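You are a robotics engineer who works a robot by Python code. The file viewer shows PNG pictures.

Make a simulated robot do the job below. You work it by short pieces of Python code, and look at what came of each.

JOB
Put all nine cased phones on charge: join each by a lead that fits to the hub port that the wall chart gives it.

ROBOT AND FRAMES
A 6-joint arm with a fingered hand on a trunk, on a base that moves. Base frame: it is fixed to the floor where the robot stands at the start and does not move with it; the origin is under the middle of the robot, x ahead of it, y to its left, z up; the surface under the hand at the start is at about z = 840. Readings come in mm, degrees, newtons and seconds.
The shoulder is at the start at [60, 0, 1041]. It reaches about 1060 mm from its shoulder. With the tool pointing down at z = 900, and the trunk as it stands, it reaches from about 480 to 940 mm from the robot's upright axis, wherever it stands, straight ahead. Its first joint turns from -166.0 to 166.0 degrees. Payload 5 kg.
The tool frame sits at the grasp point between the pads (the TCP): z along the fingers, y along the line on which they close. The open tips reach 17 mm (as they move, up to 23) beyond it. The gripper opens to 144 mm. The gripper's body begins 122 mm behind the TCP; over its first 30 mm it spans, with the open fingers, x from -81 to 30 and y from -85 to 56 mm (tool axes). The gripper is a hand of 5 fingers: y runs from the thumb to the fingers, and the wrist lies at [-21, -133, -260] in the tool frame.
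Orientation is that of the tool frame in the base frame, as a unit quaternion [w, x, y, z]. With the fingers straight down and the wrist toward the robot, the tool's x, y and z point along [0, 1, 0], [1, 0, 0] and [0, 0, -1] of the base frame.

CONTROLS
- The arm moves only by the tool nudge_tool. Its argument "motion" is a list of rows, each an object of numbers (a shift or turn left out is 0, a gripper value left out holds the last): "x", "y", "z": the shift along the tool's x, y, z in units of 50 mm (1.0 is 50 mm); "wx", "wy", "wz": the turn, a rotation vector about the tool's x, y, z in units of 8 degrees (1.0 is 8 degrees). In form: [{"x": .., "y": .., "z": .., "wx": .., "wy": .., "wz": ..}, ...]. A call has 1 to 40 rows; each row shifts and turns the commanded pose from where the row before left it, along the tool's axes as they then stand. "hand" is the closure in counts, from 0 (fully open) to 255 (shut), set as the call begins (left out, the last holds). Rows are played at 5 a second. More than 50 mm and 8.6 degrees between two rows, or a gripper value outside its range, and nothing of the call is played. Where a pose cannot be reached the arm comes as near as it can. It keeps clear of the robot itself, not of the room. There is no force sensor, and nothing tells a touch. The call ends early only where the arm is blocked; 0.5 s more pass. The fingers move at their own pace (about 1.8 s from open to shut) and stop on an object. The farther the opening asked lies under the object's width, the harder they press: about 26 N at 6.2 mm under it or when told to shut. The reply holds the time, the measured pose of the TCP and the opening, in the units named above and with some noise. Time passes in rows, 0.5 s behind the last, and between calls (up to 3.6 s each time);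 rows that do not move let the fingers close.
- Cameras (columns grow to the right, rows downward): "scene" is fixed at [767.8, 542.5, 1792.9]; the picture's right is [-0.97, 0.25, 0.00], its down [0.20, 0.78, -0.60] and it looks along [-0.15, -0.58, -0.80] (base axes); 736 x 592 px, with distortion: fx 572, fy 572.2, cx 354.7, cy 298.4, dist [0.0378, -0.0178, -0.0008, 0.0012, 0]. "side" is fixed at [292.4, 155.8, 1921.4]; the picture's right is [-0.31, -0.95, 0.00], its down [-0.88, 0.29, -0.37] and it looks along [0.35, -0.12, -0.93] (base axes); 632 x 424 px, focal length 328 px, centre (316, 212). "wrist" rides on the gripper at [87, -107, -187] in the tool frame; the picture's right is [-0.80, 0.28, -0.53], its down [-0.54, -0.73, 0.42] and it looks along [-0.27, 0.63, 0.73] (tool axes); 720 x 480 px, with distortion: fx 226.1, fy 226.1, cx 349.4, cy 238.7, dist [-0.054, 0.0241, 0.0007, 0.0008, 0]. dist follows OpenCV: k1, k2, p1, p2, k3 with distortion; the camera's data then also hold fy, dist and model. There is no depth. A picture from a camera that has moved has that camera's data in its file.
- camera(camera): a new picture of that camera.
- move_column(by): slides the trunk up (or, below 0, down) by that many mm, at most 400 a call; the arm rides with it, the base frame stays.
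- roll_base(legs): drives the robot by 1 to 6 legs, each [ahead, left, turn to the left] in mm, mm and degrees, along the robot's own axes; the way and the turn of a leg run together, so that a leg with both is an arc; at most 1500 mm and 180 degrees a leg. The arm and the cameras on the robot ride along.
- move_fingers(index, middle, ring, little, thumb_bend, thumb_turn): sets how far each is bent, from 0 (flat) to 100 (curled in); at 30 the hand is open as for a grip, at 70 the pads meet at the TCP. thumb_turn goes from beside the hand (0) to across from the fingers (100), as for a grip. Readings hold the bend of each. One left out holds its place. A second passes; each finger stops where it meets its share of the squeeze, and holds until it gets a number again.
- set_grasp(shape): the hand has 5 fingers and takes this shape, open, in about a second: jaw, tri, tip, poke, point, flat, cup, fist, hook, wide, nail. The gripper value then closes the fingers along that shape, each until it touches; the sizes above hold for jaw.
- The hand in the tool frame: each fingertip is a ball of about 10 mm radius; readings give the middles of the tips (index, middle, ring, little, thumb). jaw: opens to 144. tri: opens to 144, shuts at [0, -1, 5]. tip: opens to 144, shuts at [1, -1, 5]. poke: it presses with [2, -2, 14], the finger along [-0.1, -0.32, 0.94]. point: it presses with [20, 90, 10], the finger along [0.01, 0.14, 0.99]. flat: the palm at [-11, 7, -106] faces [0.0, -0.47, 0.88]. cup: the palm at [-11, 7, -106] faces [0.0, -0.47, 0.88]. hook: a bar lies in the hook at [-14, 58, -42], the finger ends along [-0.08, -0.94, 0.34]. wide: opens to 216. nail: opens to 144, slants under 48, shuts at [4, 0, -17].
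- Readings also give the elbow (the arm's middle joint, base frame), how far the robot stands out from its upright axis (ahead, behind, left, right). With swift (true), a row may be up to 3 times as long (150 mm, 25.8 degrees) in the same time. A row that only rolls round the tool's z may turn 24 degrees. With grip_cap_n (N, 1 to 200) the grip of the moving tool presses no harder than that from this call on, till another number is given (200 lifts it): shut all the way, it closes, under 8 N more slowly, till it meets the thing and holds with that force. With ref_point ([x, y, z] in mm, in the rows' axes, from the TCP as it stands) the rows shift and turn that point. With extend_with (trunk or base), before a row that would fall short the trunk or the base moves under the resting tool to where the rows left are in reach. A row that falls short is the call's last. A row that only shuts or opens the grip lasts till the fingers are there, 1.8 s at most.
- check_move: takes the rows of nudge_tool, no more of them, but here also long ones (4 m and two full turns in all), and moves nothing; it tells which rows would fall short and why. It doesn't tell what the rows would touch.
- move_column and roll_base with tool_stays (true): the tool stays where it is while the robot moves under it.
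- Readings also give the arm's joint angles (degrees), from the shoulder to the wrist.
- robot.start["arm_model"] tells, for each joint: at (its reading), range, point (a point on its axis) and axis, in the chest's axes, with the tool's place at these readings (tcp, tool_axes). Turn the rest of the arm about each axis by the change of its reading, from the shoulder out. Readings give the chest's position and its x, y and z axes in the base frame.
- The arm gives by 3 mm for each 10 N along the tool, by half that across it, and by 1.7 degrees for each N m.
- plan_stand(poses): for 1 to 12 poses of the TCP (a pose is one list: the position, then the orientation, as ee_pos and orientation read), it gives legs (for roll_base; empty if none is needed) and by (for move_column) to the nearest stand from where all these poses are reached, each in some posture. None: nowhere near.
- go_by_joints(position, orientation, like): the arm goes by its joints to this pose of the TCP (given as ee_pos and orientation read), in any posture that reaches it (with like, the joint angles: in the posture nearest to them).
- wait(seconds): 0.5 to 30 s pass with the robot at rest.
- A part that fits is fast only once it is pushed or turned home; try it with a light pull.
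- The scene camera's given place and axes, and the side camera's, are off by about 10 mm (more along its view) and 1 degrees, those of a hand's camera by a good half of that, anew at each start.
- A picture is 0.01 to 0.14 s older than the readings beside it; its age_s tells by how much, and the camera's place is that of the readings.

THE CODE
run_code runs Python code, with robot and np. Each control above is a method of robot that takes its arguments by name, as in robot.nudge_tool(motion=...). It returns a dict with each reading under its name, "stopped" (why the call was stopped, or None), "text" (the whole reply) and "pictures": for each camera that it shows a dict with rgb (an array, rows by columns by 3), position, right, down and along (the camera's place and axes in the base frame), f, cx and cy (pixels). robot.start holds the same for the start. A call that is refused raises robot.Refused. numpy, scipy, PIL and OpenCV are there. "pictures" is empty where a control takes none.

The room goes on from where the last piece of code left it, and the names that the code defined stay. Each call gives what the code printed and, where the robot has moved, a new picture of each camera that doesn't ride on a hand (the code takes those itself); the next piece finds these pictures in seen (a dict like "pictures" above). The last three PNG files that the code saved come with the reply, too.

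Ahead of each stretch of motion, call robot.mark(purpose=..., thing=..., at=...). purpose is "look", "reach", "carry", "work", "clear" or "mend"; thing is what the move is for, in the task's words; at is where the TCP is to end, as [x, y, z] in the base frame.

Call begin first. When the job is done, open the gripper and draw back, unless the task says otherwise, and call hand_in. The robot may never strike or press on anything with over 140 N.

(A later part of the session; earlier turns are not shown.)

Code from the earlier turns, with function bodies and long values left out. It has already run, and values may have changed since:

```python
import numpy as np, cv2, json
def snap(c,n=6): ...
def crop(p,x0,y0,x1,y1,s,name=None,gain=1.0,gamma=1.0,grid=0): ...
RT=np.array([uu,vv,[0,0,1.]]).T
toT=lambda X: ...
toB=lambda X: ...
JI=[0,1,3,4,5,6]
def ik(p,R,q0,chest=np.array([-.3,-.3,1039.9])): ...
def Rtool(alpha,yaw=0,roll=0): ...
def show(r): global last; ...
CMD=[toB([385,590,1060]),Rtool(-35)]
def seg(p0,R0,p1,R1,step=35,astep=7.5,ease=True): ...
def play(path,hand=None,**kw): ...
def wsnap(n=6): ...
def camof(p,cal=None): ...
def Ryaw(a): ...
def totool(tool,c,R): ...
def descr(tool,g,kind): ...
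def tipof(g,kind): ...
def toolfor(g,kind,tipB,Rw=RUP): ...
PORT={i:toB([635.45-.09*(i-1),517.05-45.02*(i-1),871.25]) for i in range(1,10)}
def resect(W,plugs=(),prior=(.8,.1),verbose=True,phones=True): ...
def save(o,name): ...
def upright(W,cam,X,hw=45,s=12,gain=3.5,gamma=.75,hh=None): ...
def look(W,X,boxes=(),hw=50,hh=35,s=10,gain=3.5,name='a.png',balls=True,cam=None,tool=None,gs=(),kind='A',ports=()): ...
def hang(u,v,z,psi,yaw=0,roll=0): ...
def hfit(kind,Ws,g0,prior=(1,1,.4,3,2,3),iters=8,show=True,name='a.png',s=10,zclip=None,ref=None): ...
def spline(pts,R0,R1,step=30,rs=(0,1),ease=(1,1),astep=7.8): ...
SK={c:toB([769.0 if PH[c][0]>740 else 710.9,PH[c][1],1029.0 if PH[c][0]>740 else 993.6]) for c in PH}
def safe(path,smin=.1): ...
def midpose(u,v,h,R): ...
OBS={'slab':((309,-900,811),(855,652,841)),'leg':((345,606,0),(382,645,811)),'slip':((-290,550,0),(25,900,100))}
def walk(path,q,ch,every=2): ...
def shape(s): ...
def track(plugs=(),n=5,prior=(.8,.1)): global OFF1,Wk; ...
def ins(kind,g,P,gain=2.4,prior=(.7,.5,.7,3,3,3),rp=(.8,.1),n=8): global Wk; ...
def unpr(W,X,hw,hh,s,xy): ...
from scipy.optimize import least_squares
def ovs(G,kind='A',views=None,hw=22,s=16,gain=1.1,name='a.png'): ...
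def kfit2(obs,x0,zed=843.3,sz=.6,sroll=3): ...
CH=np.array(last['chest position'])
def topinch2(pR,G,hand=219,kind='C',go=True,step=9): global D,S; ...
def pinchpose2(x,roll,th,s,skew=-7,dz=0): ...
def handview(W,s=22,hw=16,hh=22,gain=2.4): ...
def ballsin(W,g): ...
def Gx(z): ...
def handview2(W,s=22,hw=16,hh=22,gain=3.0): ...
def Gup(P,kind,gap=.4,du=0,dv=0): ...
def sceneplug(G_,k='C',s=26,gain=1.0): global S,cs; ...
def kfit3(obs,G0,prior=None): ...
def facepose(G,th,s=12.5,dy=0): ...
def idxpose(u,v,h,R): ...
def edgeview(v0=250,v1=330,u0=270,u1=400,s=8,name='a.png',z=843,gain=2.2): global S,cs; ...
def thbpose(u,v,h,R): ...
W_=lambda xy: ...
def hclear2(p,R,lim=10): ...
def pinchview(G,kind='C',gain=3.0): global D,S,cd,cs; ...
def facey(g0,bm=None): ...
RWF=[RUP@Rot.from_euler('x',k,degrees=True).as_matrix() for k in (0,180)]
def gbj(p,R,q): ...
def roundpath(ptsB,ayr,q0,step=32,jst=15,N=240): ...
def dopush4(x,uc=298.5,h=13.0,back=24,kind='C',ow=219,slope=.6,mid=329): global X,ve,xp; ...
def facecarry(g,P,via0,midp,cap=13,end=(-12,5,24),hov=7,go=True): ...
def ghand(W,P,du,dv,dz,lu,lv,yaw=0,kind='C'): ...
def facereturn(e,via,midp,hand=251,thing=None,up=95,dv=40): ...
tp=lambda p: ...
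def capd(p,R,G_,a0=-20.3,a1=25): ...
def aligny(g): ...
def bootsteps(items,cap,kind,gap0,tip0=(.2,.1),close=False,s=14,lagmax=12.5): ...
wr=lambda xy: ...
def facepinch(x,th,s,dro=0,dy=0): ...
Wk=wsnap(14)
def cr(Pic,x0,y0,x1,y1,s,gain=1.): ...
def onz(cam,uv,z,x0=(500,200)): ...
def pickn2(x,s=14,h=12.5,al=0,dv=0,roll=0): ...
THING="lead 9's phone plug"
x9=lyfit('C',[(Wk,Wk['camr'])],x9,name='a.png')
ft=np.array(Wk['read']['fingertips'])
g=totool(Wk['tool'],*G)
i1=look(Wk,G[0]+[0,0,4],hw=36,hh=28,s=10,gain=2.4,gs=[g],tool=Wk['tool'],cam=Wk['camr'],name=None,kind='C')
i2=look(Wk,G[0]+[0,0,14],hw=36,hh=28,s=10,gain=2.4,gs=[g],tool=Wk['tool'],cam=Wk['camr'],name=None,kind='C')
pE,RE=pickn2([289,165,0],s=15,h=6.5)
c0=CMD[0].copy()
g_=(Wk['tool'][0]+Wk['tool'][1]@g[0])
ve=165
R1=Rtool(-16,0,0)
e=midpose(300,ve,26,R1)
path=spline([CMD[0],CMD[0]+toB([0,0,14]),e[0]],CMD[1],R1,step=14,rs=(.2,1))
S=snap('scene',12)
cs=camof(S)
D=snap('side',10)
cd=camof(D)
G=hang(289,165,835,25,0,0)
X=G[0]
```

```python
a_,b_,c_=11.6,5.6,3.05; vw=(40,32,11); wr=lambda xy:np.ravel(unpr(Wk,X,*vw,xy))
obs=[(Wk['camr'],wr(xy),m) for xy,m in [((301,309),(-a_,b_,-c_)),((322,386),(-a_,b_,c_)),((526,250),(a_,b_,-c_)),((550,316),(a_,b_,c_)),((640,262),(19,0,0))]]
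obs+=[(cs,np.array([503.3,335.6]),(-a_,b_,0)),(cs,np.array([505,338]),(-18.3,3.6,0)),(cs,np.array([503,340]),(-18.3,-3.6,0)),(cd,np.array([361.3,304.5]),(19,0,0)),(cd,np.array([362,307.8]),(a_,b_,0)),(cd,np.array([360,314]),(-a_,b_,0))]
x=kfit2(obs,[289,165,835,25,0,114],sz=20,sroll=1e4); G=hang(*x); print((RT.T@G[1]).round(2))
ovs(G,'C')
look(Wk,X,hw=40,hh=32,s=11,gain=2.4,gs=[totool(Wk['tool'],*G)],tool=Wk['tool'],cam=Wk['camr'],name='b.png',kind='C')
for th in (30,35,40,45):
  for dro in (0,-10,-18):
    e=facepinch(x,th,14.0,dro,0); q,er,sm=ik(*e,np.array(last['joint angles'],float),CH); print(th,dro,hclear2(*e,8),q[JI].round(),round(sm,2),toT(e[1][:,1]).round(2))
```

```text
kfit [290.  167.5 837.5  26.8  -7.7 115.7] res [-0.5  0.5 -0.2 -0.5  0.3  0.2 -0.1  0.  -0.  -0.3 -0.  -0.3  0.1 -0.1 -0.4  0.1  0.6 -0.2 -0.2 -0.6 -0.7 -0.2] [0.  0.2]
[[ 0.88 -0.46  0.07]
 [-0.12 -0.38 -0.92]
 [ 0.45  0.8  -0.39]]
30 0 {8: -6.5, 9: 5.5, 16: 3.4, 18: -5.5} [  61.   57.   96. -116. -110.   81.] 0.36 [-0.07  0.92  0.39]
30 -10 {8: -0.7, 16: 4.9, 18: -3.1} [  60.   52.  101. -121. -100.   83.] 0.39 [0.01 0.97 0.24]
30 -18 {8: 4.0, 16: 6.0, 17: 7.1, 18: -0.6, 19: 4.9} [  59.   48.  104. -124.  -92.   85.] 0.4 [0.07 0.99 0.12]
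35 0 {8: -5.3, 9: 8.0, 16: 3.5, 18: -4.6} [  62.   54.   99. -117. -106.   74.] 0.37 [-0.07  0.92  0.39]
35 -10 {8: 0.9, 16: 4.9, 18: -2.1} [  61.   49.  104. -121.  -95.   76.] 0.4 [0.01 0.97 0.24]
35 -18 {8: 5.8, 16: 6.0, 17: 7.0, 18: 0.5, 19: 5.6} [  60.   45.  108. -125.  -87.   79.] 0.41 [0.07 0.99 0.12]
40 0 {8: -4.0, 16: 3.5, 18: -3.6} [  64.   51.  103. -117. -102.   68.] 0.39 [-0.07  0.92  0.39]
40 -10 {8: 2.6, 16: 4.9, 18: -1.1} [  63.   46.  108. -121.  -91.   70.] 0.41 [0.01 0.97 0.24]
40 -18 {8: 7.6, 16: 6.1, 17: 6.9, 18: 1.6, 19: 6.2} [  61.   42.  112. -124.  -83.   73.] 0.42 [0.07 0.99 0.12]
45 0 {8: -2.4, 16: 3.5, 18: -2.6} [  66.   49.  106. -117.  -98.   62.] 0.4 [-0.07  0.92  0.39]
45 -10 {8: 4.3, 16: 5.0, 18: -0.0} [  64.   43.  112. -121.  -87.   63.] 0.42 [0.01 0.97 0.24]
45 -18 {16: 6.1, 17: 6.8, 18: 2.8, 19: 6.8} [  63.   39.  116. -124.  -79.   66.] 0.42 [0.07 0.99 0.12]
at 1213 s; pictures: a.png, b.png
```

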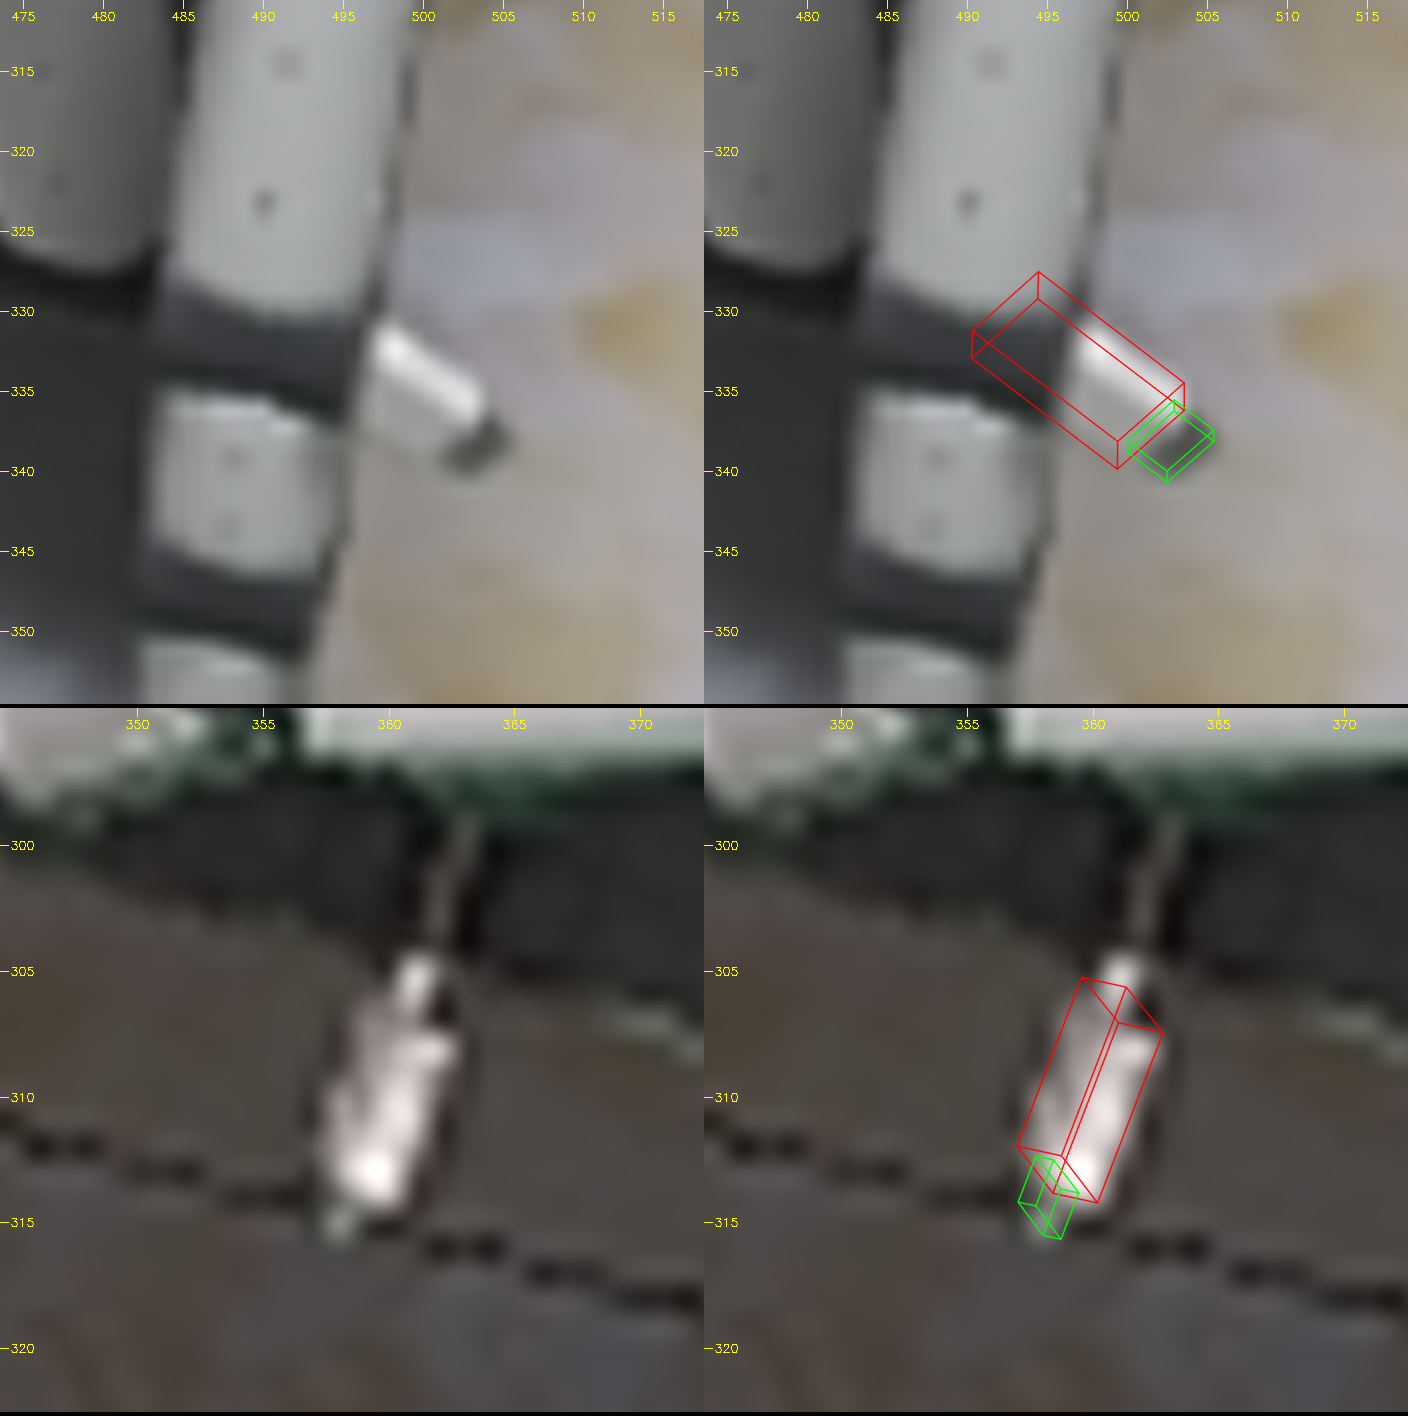

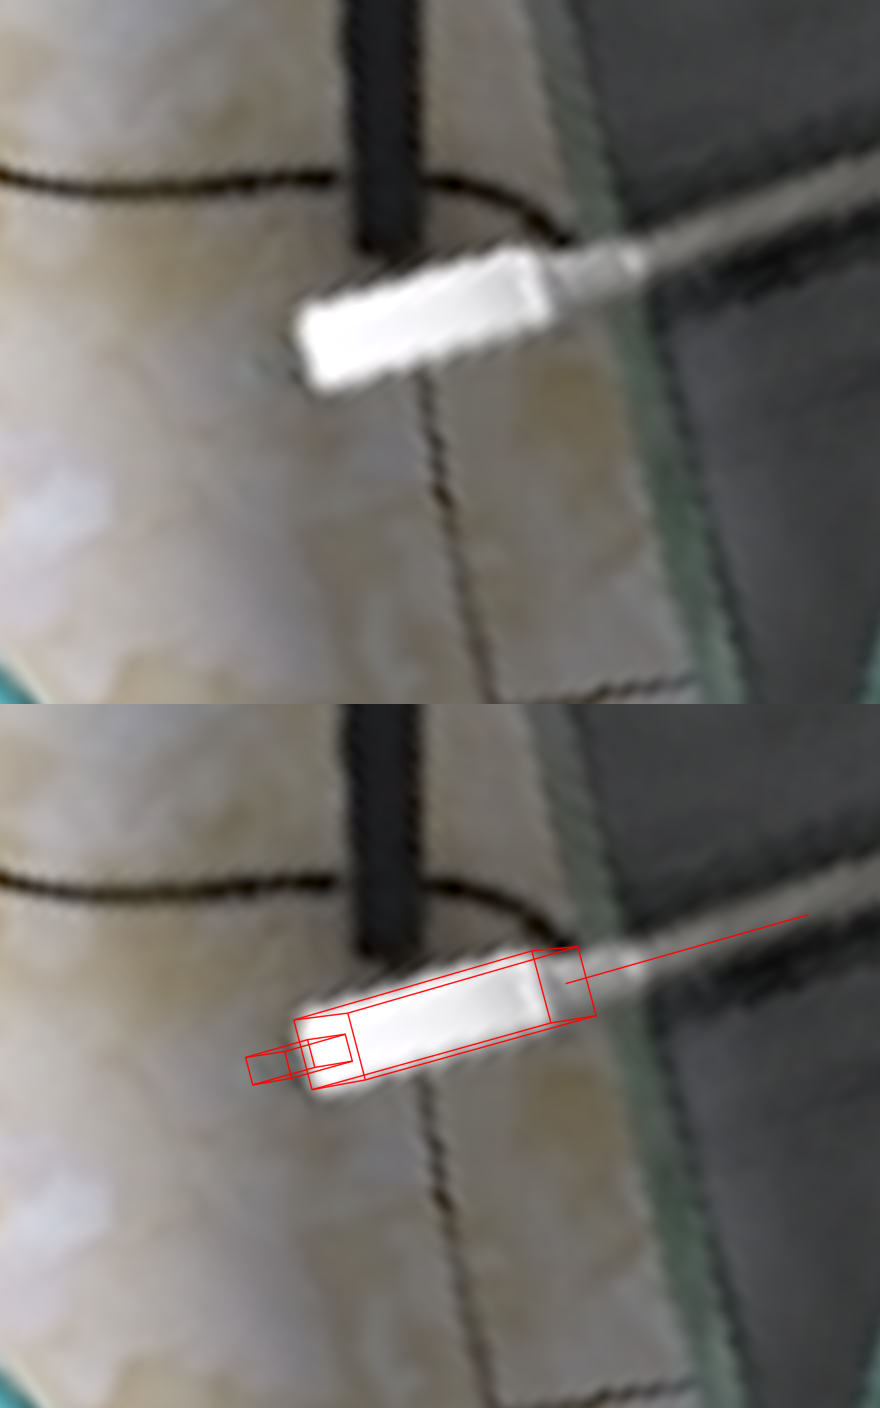

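```python
OFF1=np.array([-.5,-1.7,2.3])
e=facepinch(x,40,13.8,-20,0); print(hclear2(*e,8))
a0=(e[0]-e[1][:,2]*22+toB([-2,0,0]),e[1])
p1=seg(CMD[0],CMD[1],a0[0],a0[1],step=3.2); p2=seg(a0[0],a0[1],e[0],e[1],step=8)
print(len(p1),[min(hclear2(*q).values(),default=99) for q in p1+p2]); safe(p1+p2)
robot.mark(purpose='reach',thing=THING,at=list(e[0]))
play(p1,hand=223); print(last['gripper_width'])
assert last['gripper_width']<30
play(p2+[p2[-1]],hand=223); pinchview(G,gain=2.0)
```

```text
{16: 6.5, 17: 6.8, 18: 2.5, 19: 5.4}
4 [99, 99, 10.0, 8.7, 6.5, 4.6, 3.5, 2.5]
   rows 8 jstep 2 smin 0.42 [  59.   33.  113. -128.  -83.   71.] [  61.   41.  118. -125.  -77.   76.] cam z 1036
t 1214.2 T [301.198 166.067 862.5  ] alpha -23.1 y [0.084 0.993 0.087] w 68.8 stop None q [60.7, 38.8, 0.0, 112.2, -124.6, -84.4, 76.6] chest [50.3, 201.2, 1168.6]
   n 4 cmd [301.269 166.78  860.403] meas-cmd [-0.072 -0.713  2.097] rot [-0.092  0.349  0.279] tips [0.5, 43.6, 6.2] [0.1, -44.9, 4.4]
68.8
Traceback (most recent call last):
  File "code763", line 8, in <module>
    assert last['gripper_width']<30
           ^^^^^^^^^^^^^^^^^^^^^^^^
AssertionError
at 1214 s; pictures: scene, side
```

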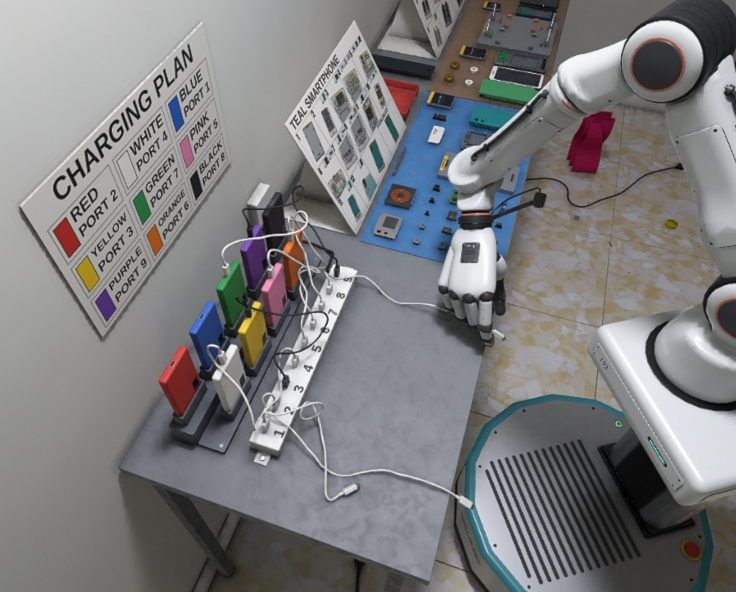

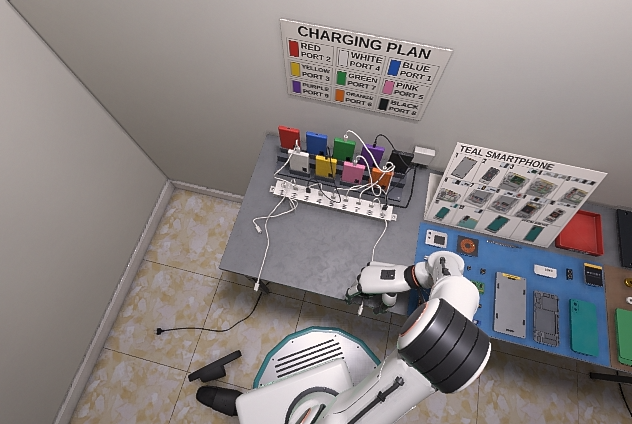

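```python
p2=[a0]+seg(a0[0],a0[1],e[0],e[1],step=5)
play(safe(p2+[p2[-1]]),hand=223); pinchview(G,gain=2.0)
```

```text
rows 8 jstep 1 smin 0.42 [  61.   39.  113. -125.  -83.   73.] [  61.   41.  113. -125.  -81.   76.] cam z 1036
t 1216.7 T [294.018 168.331 841.4  ] alpha -23.1 y [0.084 0.993 0.087] w 20.3 stop None q [60.7, 40.9, 0.0, 112.9, -125.3, -81.4, 73.9] chest [50.3, 201.3, 1168.6]
   n 8 cmd [294.845 169.345 840.243] meas-cmd [-0.828 -1.014  1.157] rot [-0.092  0.349  0.279] tips [0.3, 18.8, 5.5] [0.0, -20.2, 3.1]
resect n 16 3 cost 17/89 d [-0.057  0.125 -0.174 -0.039 -0.001 -0.009] tool [294.065 167.859 842.29 ] -cmd [-0.78  -1.486  2.047] rot [-0.006  0.348  0.391]
balls in plug [array([  1.2,  -7.6, -18.4]), array([ 3.4,  6.8, 17.8]), array([ 1.5, -0.1, -0.1])]
at 1217 s; pictures: scene, side, b.png, a.png
```

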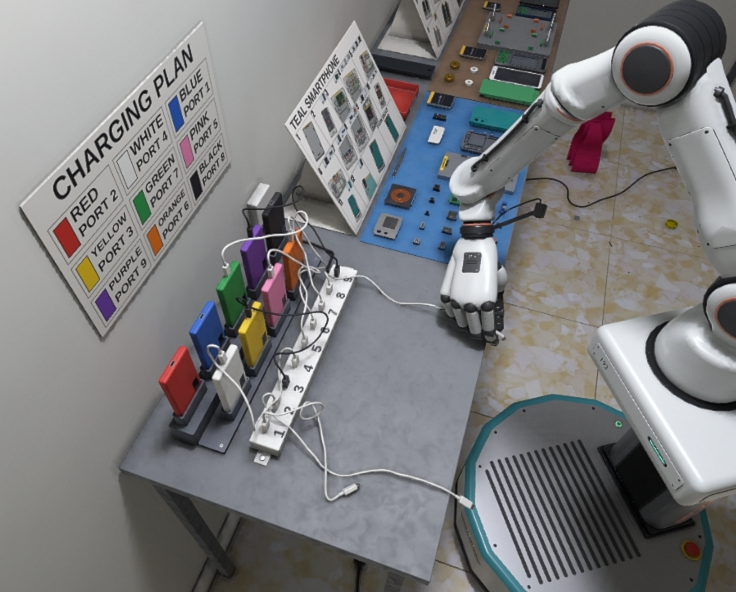

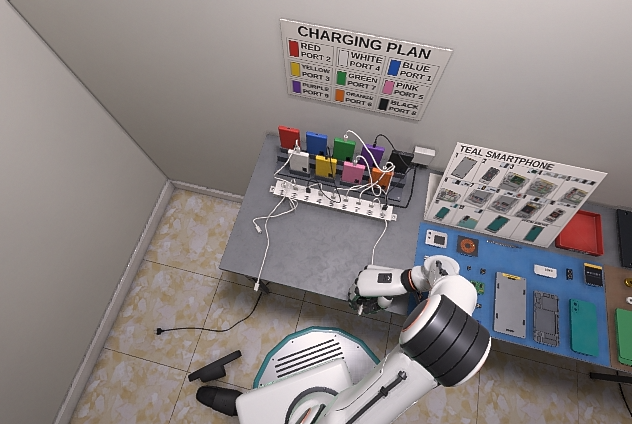

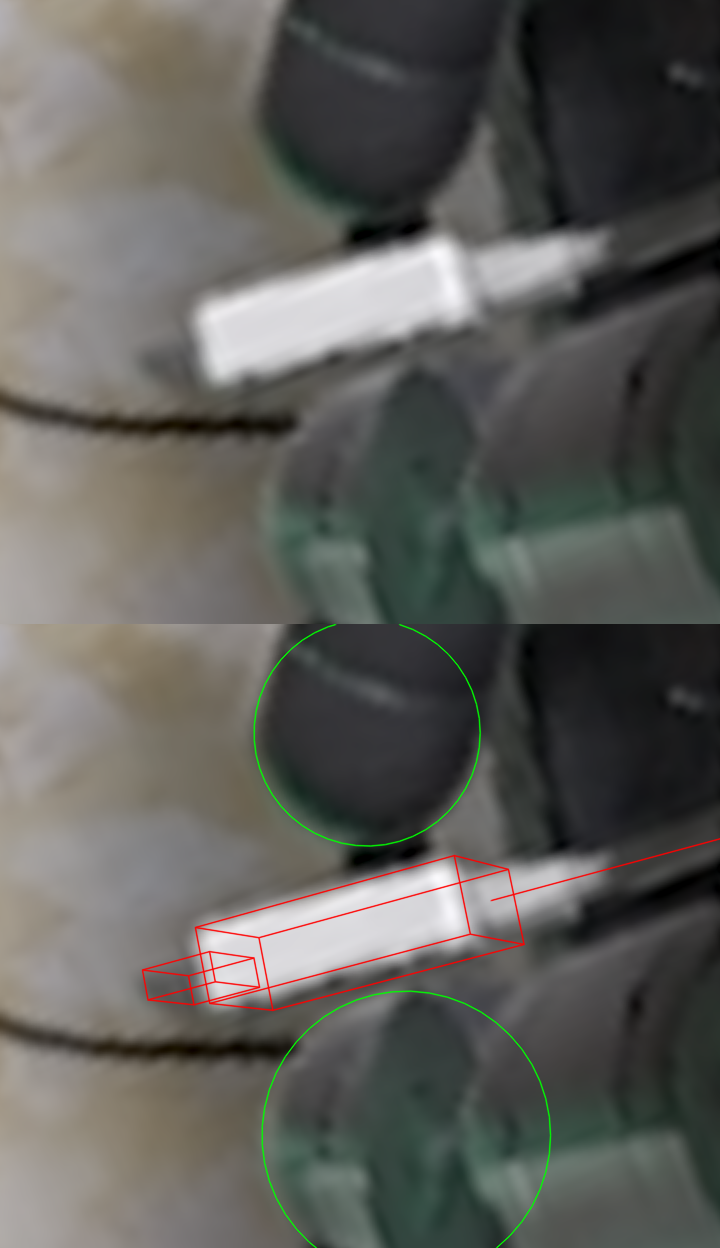

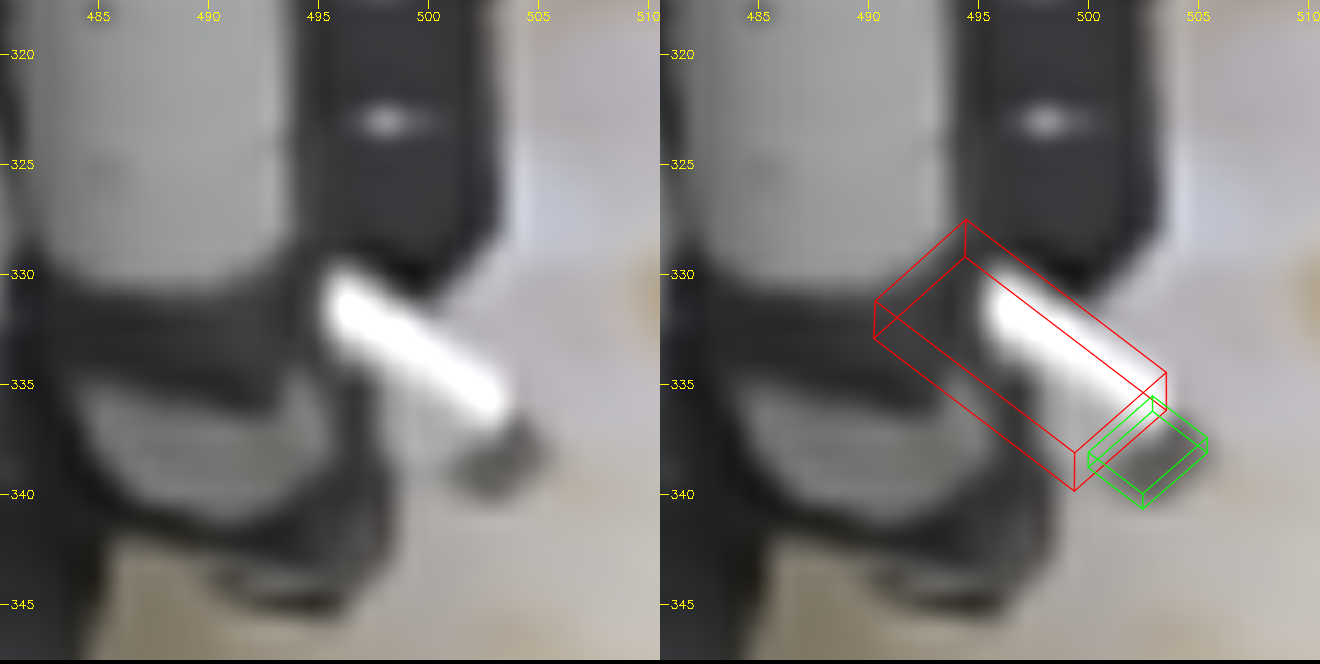

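```python
play([(CMD[0]+toB([.3,0,-.5]),CMD[1])]*4,hand=255,grip_cap_n=12)
Wk=wsnap(12); resect(Wk)
ft=np.array(Wk['read']['fingertips']); print(ft[0],ft[4],np.linalg.norm(ft[0]-ft[4]),last['gripper_width'])
g00=totool(Wk['tool'],*G)
g=hfit('C',[Wk],facey(g00),prior=(1.2,1.2,.6,3,4,5),iters=12)
descr(Wk['tool'],g,'C')
P=SK['black']; print(toT(P))
Rw=facecarry(g,P,via0=(400,220,985),midp=(560,230,1140),go=False)
print(OBS)
```

```text
t 1218.4 T [294.294 168.272 841.5  ] alpha -23.1 y [0.082 0.993 0.089] w 0.2 stop None q [60.7, 40.9, 0.0, 112.9, -125.3, -81.4, 73.9] chest [50.3, 201.3, 1168.6]
   n 4 cmd [295.145 169.345 839.743] meas-cmd [-0.851 -1.073  1.757] rot [0.04  0.378 0.366] tips [2.3, 11.7, 6.7] [-0.2, -12.3, 4.3]
resect n 18 3 cost 34/92 d [-0.645  0.119 -0.328 -0.046  0.014 -0.002] tool [293.769 167.554 842.452] -cmd [-1.377 -1.791  2.709] rot [-0.029  0.293  0.354]
[ 2.3 11.7  6.7] [ -0.2 -12.3   4.3] 24.248917501612315 0.2
hfit d [-1.234 -1.202  0.199 -0.386  6.825  0.762] cost 1.38 tip [12.846 -3.086 21.901] balls [  1.7   1.4 -12.5] [ 2.2  0.8 11.8]
   centre [289.456 167.593 835.878] tip [273.219 167.511 827.223] axis [88.2  0.4 47. ] wide [-47.   -3.3  88.2]
[ 769.     149.086 1029.   ]
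  min {'slab': 7, 'leg': 386, 'slip': 871, 'hub': 194, 'ph': 214, 'wall': 361, 'ph2': 263, 'cords': 191, 'base': 541, 'floor': 859}
(40, -50, 22) 23 0.136 [  26.  -11.   81. -114.  -73. -124.] [ 54.  36. 140. 121. -25.  77.] [  26.   36.   81.  121.  -44. -124.]
  min {'slab': 7, 'leg': 386, 'slip': 871, 'hub': 194, 'ph': 45, 'wall': 21, 'ph2': 15, 'cords': 171, 'base': 541, 'floor': 859}
   rows 34 jstep 14 smin 0.14 [  26.  -11.   80. -125.  -83. -124.] [ 62.  39. 140. 121. -25.  76.] cam z 1050
{'slab': ((309, -900, 811), (855, 652, 841)), 'leg': ((341, 604, 0), (382, 645, 811)), 'slip': ((-290, 550, 0), (25, 900, 100)), 'hub': ((600, 100, 841), (651, 560, 871)), 'ph': ((700, 110, 841), (790, 515, 1000)), 'wall': ((855, -900, 0), (900, 1200, 2000)), 'ph2': ((755, 110, 841), (790, 565, 1030)), 'cords': ((520, 430, 841), (680, 540, 960))}
at 1218 s; pictures: scene, side, a.png
```

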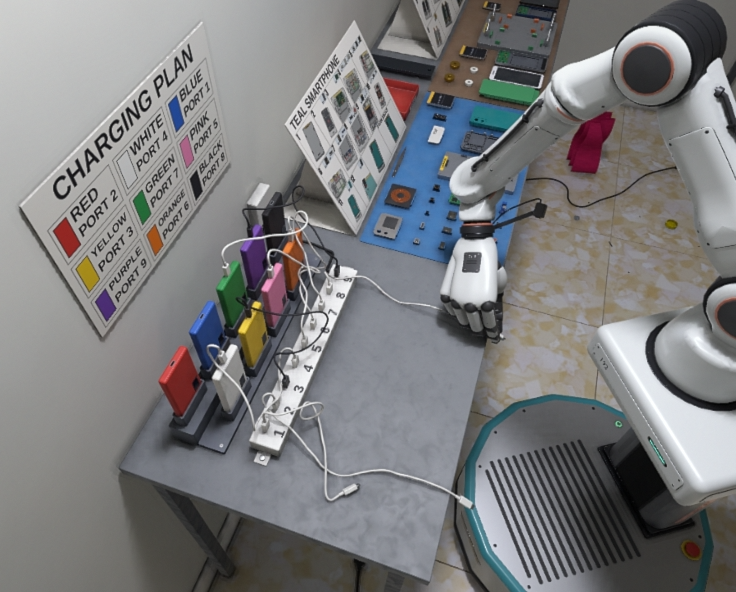

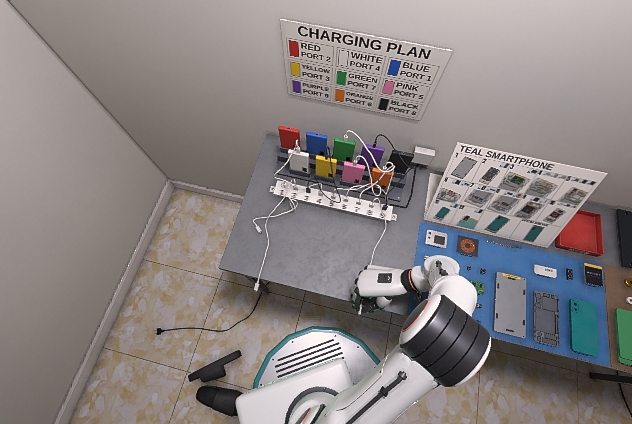

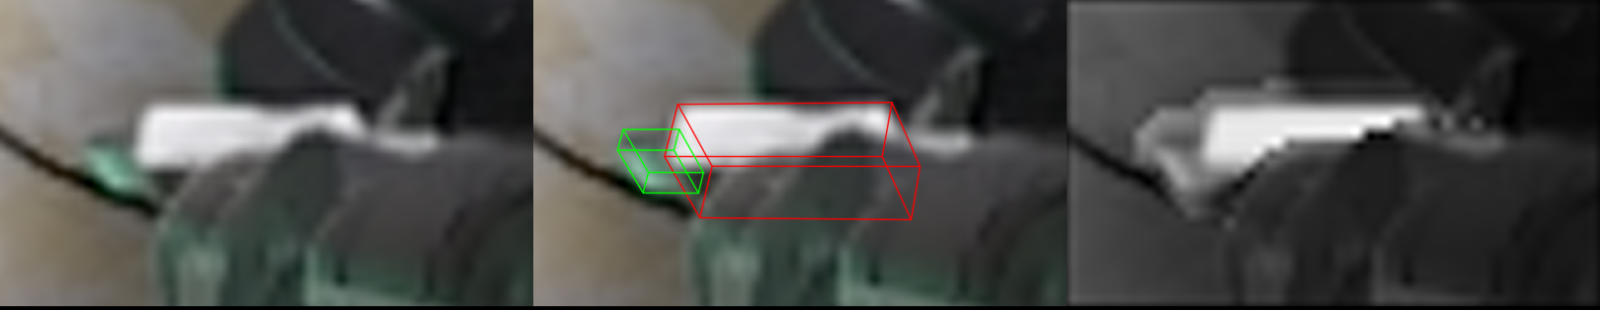

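```python
c0=CMD[0].copy()
pre=spline([c0,c0+toB([-3,0,14]),c0+toB([8,8,55]),toB([345,255,940]),toB([392,335,972])],CMD[1],Rtool(-3,-15,3),step=28,rs=(.08,1),ease=(1,1))
H=toB([638,165,873])
print([int(np.linalg.norm(p+R@(g[0]+g[1][:,0]*19)-H)) for p,R in pre])
walk(pre,last['joint angles'],CH,0); safe(pre)
robot.mark(purpose='carry',thing=THING,at=list(pre[-1][0]))
play(pre,hand=255,grip_cap_n=13)
Wk=wsnap(8); resect(Wk); S=snap('scene',10); cs=camof(S); D=snap('side',8); cd=camof(D)
save(np.hstack([crop(S,290,230,400,330,8),crop(D,345,170,405,230,800/60)]),'a.png')
save(upright(Wk,Wk['camr'],PORT[9]+toB([0,20,20]),hw=70,hh=50,s=7,gain=2.0)[0],'b.png')
```

```text
[333, 331, 325, 318, 311, 306, 303, 302, 302, 304, 306, 307]
  min {'slab': 5, 'leg': 287, 'slip': 870, 'hub': 193, 'ph': 219, 'wall': 369, 'ph2': 271, 'cords': 102, 'base': 539, 'floor': 857}
   rows 12 jstep 4 smin 0.39 [  39.   11.  114. -125.  -83.   74.] [  61.   39.  128. -109.  -61.   77.] cam z 1048
t 1221.9 T [390.572 332.824 972.9  ] alpha -2.2 y [0.252 0.966 0.051] w 0.2 stop None q [39.4, 11.4, 0.0, 127.4, -109.5, -61.5, 77.1] chest [49.6, 202.3, 1168.1]
   n 12 cmd [392. 335. 972.] meas-cmd [-1.428 -2.176  0.9  ] rot [-0.067  0.058  0.377] tips [2.6, 10.4, 5.9] [0.0, -12.4, 4.2]
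resect n 18 5 cost 16/92 d [ 0.428 -0.222 -0.537  0.023 -0.049  0.071] tool [390.887 332.825 973.367] -cmd [-1.113 -2.175  1.367] rot [-0.039  0.083  0.293]
at 1222 s; pictures: scene, side, a.png, b.png
```

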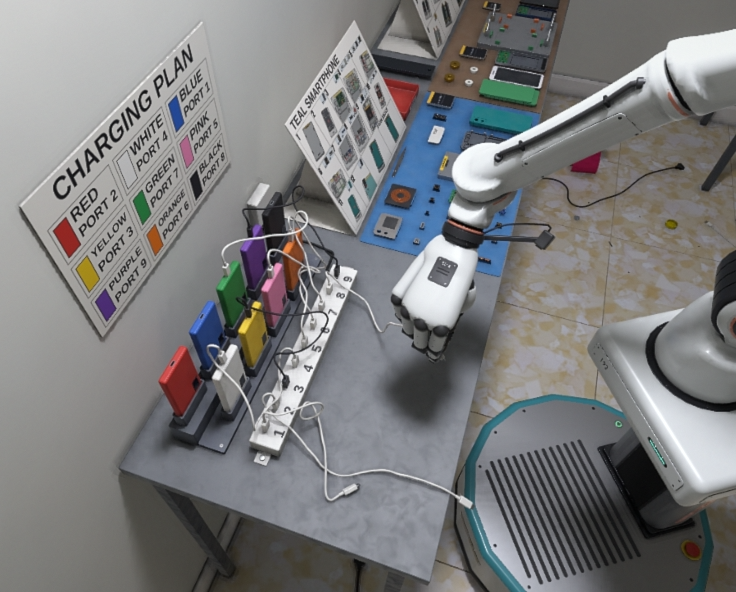

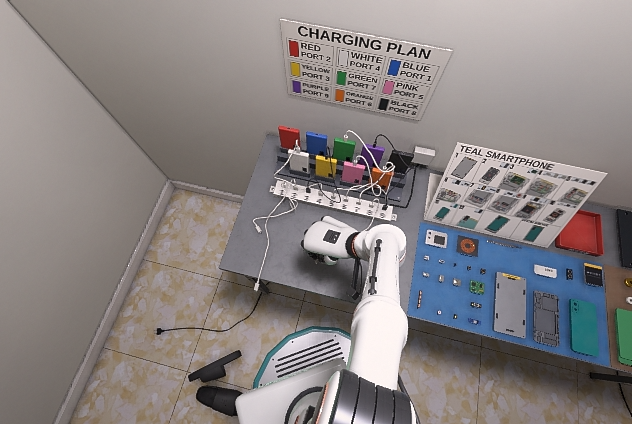

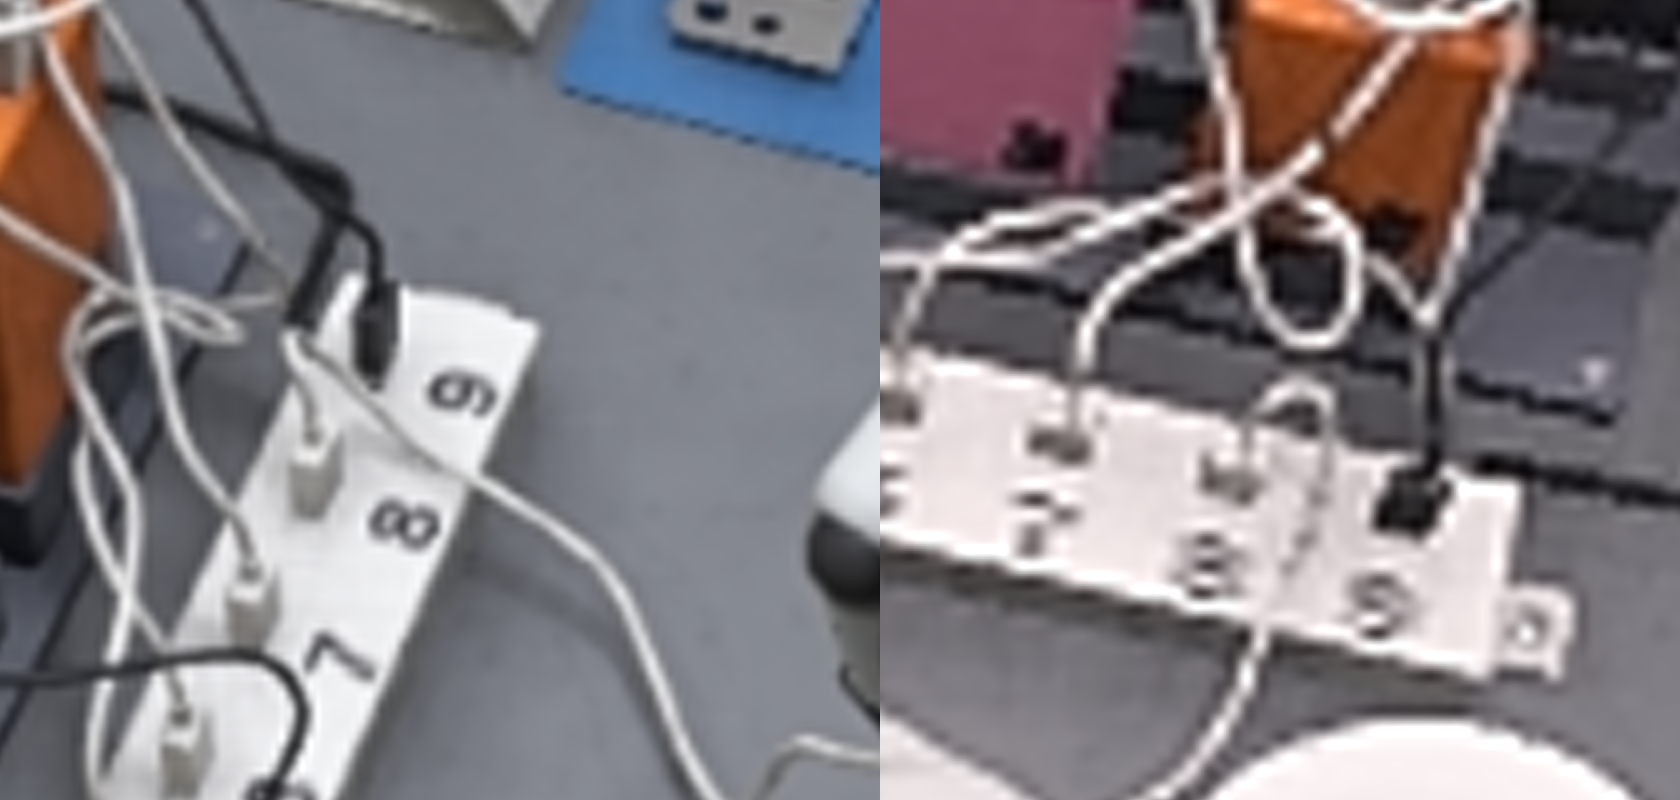

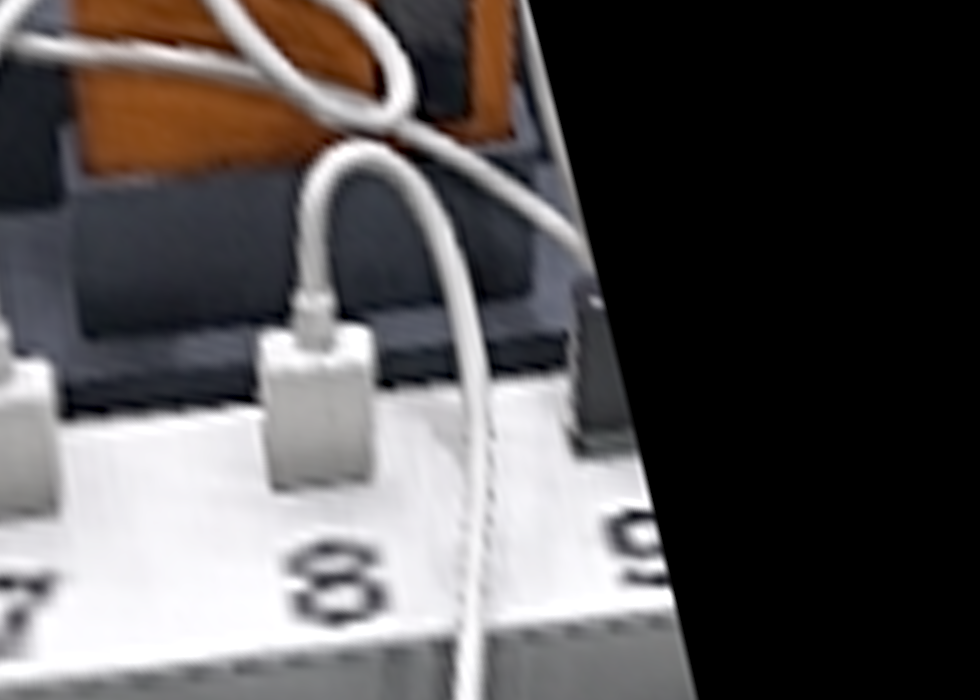

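```python
def tri2(a,b,x0=(720,180,1050)):
    s=least_squares(lambda x:np.r_[np.ravel(cs.proj(toB(x)))-a,np.ravel(cd.proj(toB(x)))-b],np.array(x0,float)); return s.x.round(),np.abs(s.fun).max().round(1)
print('green loop',tri2((303,215),(393.9,166.9)),'green top',tri2((226,244),(349,130)),'black',tri2((300,187),(409,168)))
g=hfit('C',[Wk],g,prior=(.8,.8,.5,3,3,3),iters=8)
def facecarry2(g,P,midp,cap=13,end=(-12,5,24),hov=8,go=True,pre=()):
    pre=list(pre)
    Rw=min(RWF,key=lambda Rw:-toT(toolfor(g,'C',P,Rw)[1][:,1])[0]); pE,RE=toolfor(g,'C',P+[0,0,hov],Rw); pE=pE-toB([-1.1,-.5,2.2])
    a=pre[-1] if pre else CMD
    q1=walk(pre,last['joint angles'],CH,0) if pre else np.array(last['joint angles'],float); best=None
    for mid in [(40,-50,22),(38,-50,26),(35,-50,19),(42,-50,28),(35,-45,28),(30,-50,24)]:
        r_=roundpath([a[0],toB(midp),pE+toB(end)],[a[1],Rtool(*mid),RE],q1,N=120); print(mid,len(r_[0]),round(r_[1],3),r_[2],r_[3],r_[4][JI].round())
        if r_[1]>.105 and 60<r_[4][4]<155 and r_[3][3]<155 and r_[2][5]>-165: best=r_; break
    path=pre+best[0]+seg(*best[0][-1],pE,RE,step=12)
    print([toT(p+R@tipof(g,'C')).round().astype(int).tolist() for p,R in path[-14:]])
    walk(path,last['joint angles'],CH,0); safe(path,smin=.09)
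    if not go: return Rw
    robot.mark(purpose='carry',thing=THING,at=list(pE))
    play(path+[path[-1]],hand=255,grip_cap_n=cap); return Rw
Rw=facecarry2(g,P,(570,240,1165),end=(-10,5,46),go=False)
```

```text
green loop (array([ 695.,  172., 1044.]), np.float64(2.0)) green top (array([ 762.,  328., 1098.]), np.float64(0.4)) black (array([ 712.,  126., 1061.]), np.float64(3.7))
hfit d [ 0.386 -0.177 -0.082 -0.026  0.339 -0.761] cost 1.04 tip [12.654 -3.066 21.556] balls [  1.6   2.4 -11. ] [ 1.7  1.3 11.9]
(40, -50, 22) 23 0.11 [  26.  -12.   80. -109.  -61. -127.] [ 42.  35. 138. 123. -20.  77.] [  26.   35.   80.  123.  -45. -127.]
[[643, 209, 1144], [657, 201, 1139], [672, 194, 1134], [688, 187, 1126], [706, 179, 1116], [725, 170, 1104], [743, 162, 1092], [760, 155, 1081], [761, 154, 1076], [763, 153, 1068], [765, 152, 1058], [767, 151, 1048], [769, 150, 1040], [770, 150, 1035]]
  min {'slab': 134, 'leg': 304, 'slip': 977, 'hub': 205, 'ph': 45, 'wall': 21, 'ph2': 15, 'cords': 113, 'base': 695, 'floor': 998}
   rows 29 jstep 15 smin 0.11 [  26.  -12.   80. -108.  -59. -127.] [ 42.  39. 138. 123. -20.  76.] cam z 1134
at 1222 s; pictures: a.png
```

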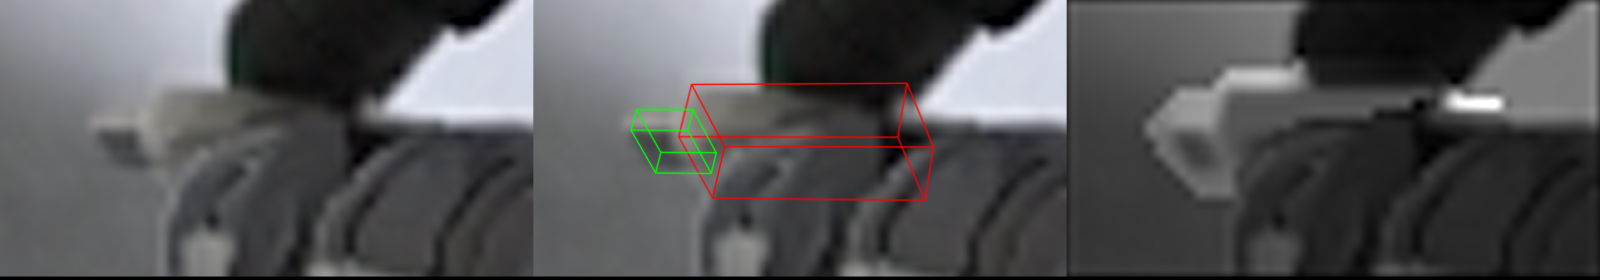

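```python
RwF=facecarry2(g,P,(570,240,1175),end=(-7,4,58))
g=ins('C',g,P,prior=(1,.8,.6,3,3,3),gain=2.8)
ft=np.array(Wk['read']['fingertips']); print(ft[0],ft[4],np.linalg.norm(ft[0]-ft[4]))
save(crop(Wk,200,150,480,430,4,gain=2.0),'c.png')
```

```text
(40, -50, 22) 24 0.1 [  26.  -13.   79. -109.  -61. -129.] [ 42.  34. 138. 125. -18.  77.] [  26.   34.   79.  125.  -46. -129.]
(38, -50, 26) 23 0.117 [  26.  -12.   79. -109.  -61. -129.] [ 43.  34. 139. 125. -20.  77.] [  26.   34.   79.  125.  -46. -129.]
[[667, 198, 1148], [680, 192, 1143], [694, 186, 1136], [710, 178, 1127], [728, 169, 1115], [746, 161, 1104], [763, 154, 1093], [764, 153, 1088], [765, 153, 1079], [766, 152, 1069], [767, 151, 1058], [768, 151, 1048], [769, 150, 1040], [770, 150, 1035]]
  min {'slab': 134, 'leg': 305, 'slip': 977, 'hub': 205, 'ph': 45, 'wall': 21, 'ph2': 15, 'cords': 113, 'base': 696, 'floor': 998}
   rows 30 jstep 15 smin 0.12 [  26.  -12.   78. -108.  -59. -129.] [ 43.  39. 138. 125. -20.  76.] cam z 1134
t 1229.3 T [ 769.309  152.832 1060.8  ] alpha 7.7 y [0.992 0.012 0.124] w 0.2 stop None q [26.3, 38.6, 0.0, 80.3, 117.4, -42.8, -121.1] chest [50.6, 202.4, 1168.2]
   n 31 cmd [ 770.034  153.622 1059.658] meas-cmd [-0.726 -0.79   1.142] rot [-0.053  0.054  0.196] tips [2.6, 10.4, 5.9] [0.1, -13.4, 5.1]
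resect n 2 5 cost 28/136 d [ 1.015  0.573 -1.329  0.039  0.002  0.102] tool [ 769.368  153.015 1060.746] -cmd [-0.666 -0.606  1.088] rot [0.106 0.076 0.256]
hfit d [-0.412  0.331  0.051  1.592 -2.692 -3.086] cost 1.34 tip [13.97  -2.308 21.065] balls [  1.4   1.8 -11.2] [ 1.8  0.9 12.7]
   centre [ 769.39   149.323 1053.869] tip [ 770.211  150.363 1035.517] axis [-4.5 -5.7 99.7] wide [-3.3 99.8  5.5]
   tip-target [1.21 1.28 6.52]
[ 2.6 10.4  5.9] [  0.1 -13.4   5.1] 23.944310388900327
at 1230 s; pictures: scene, side, a.png, b.png, c.png
```

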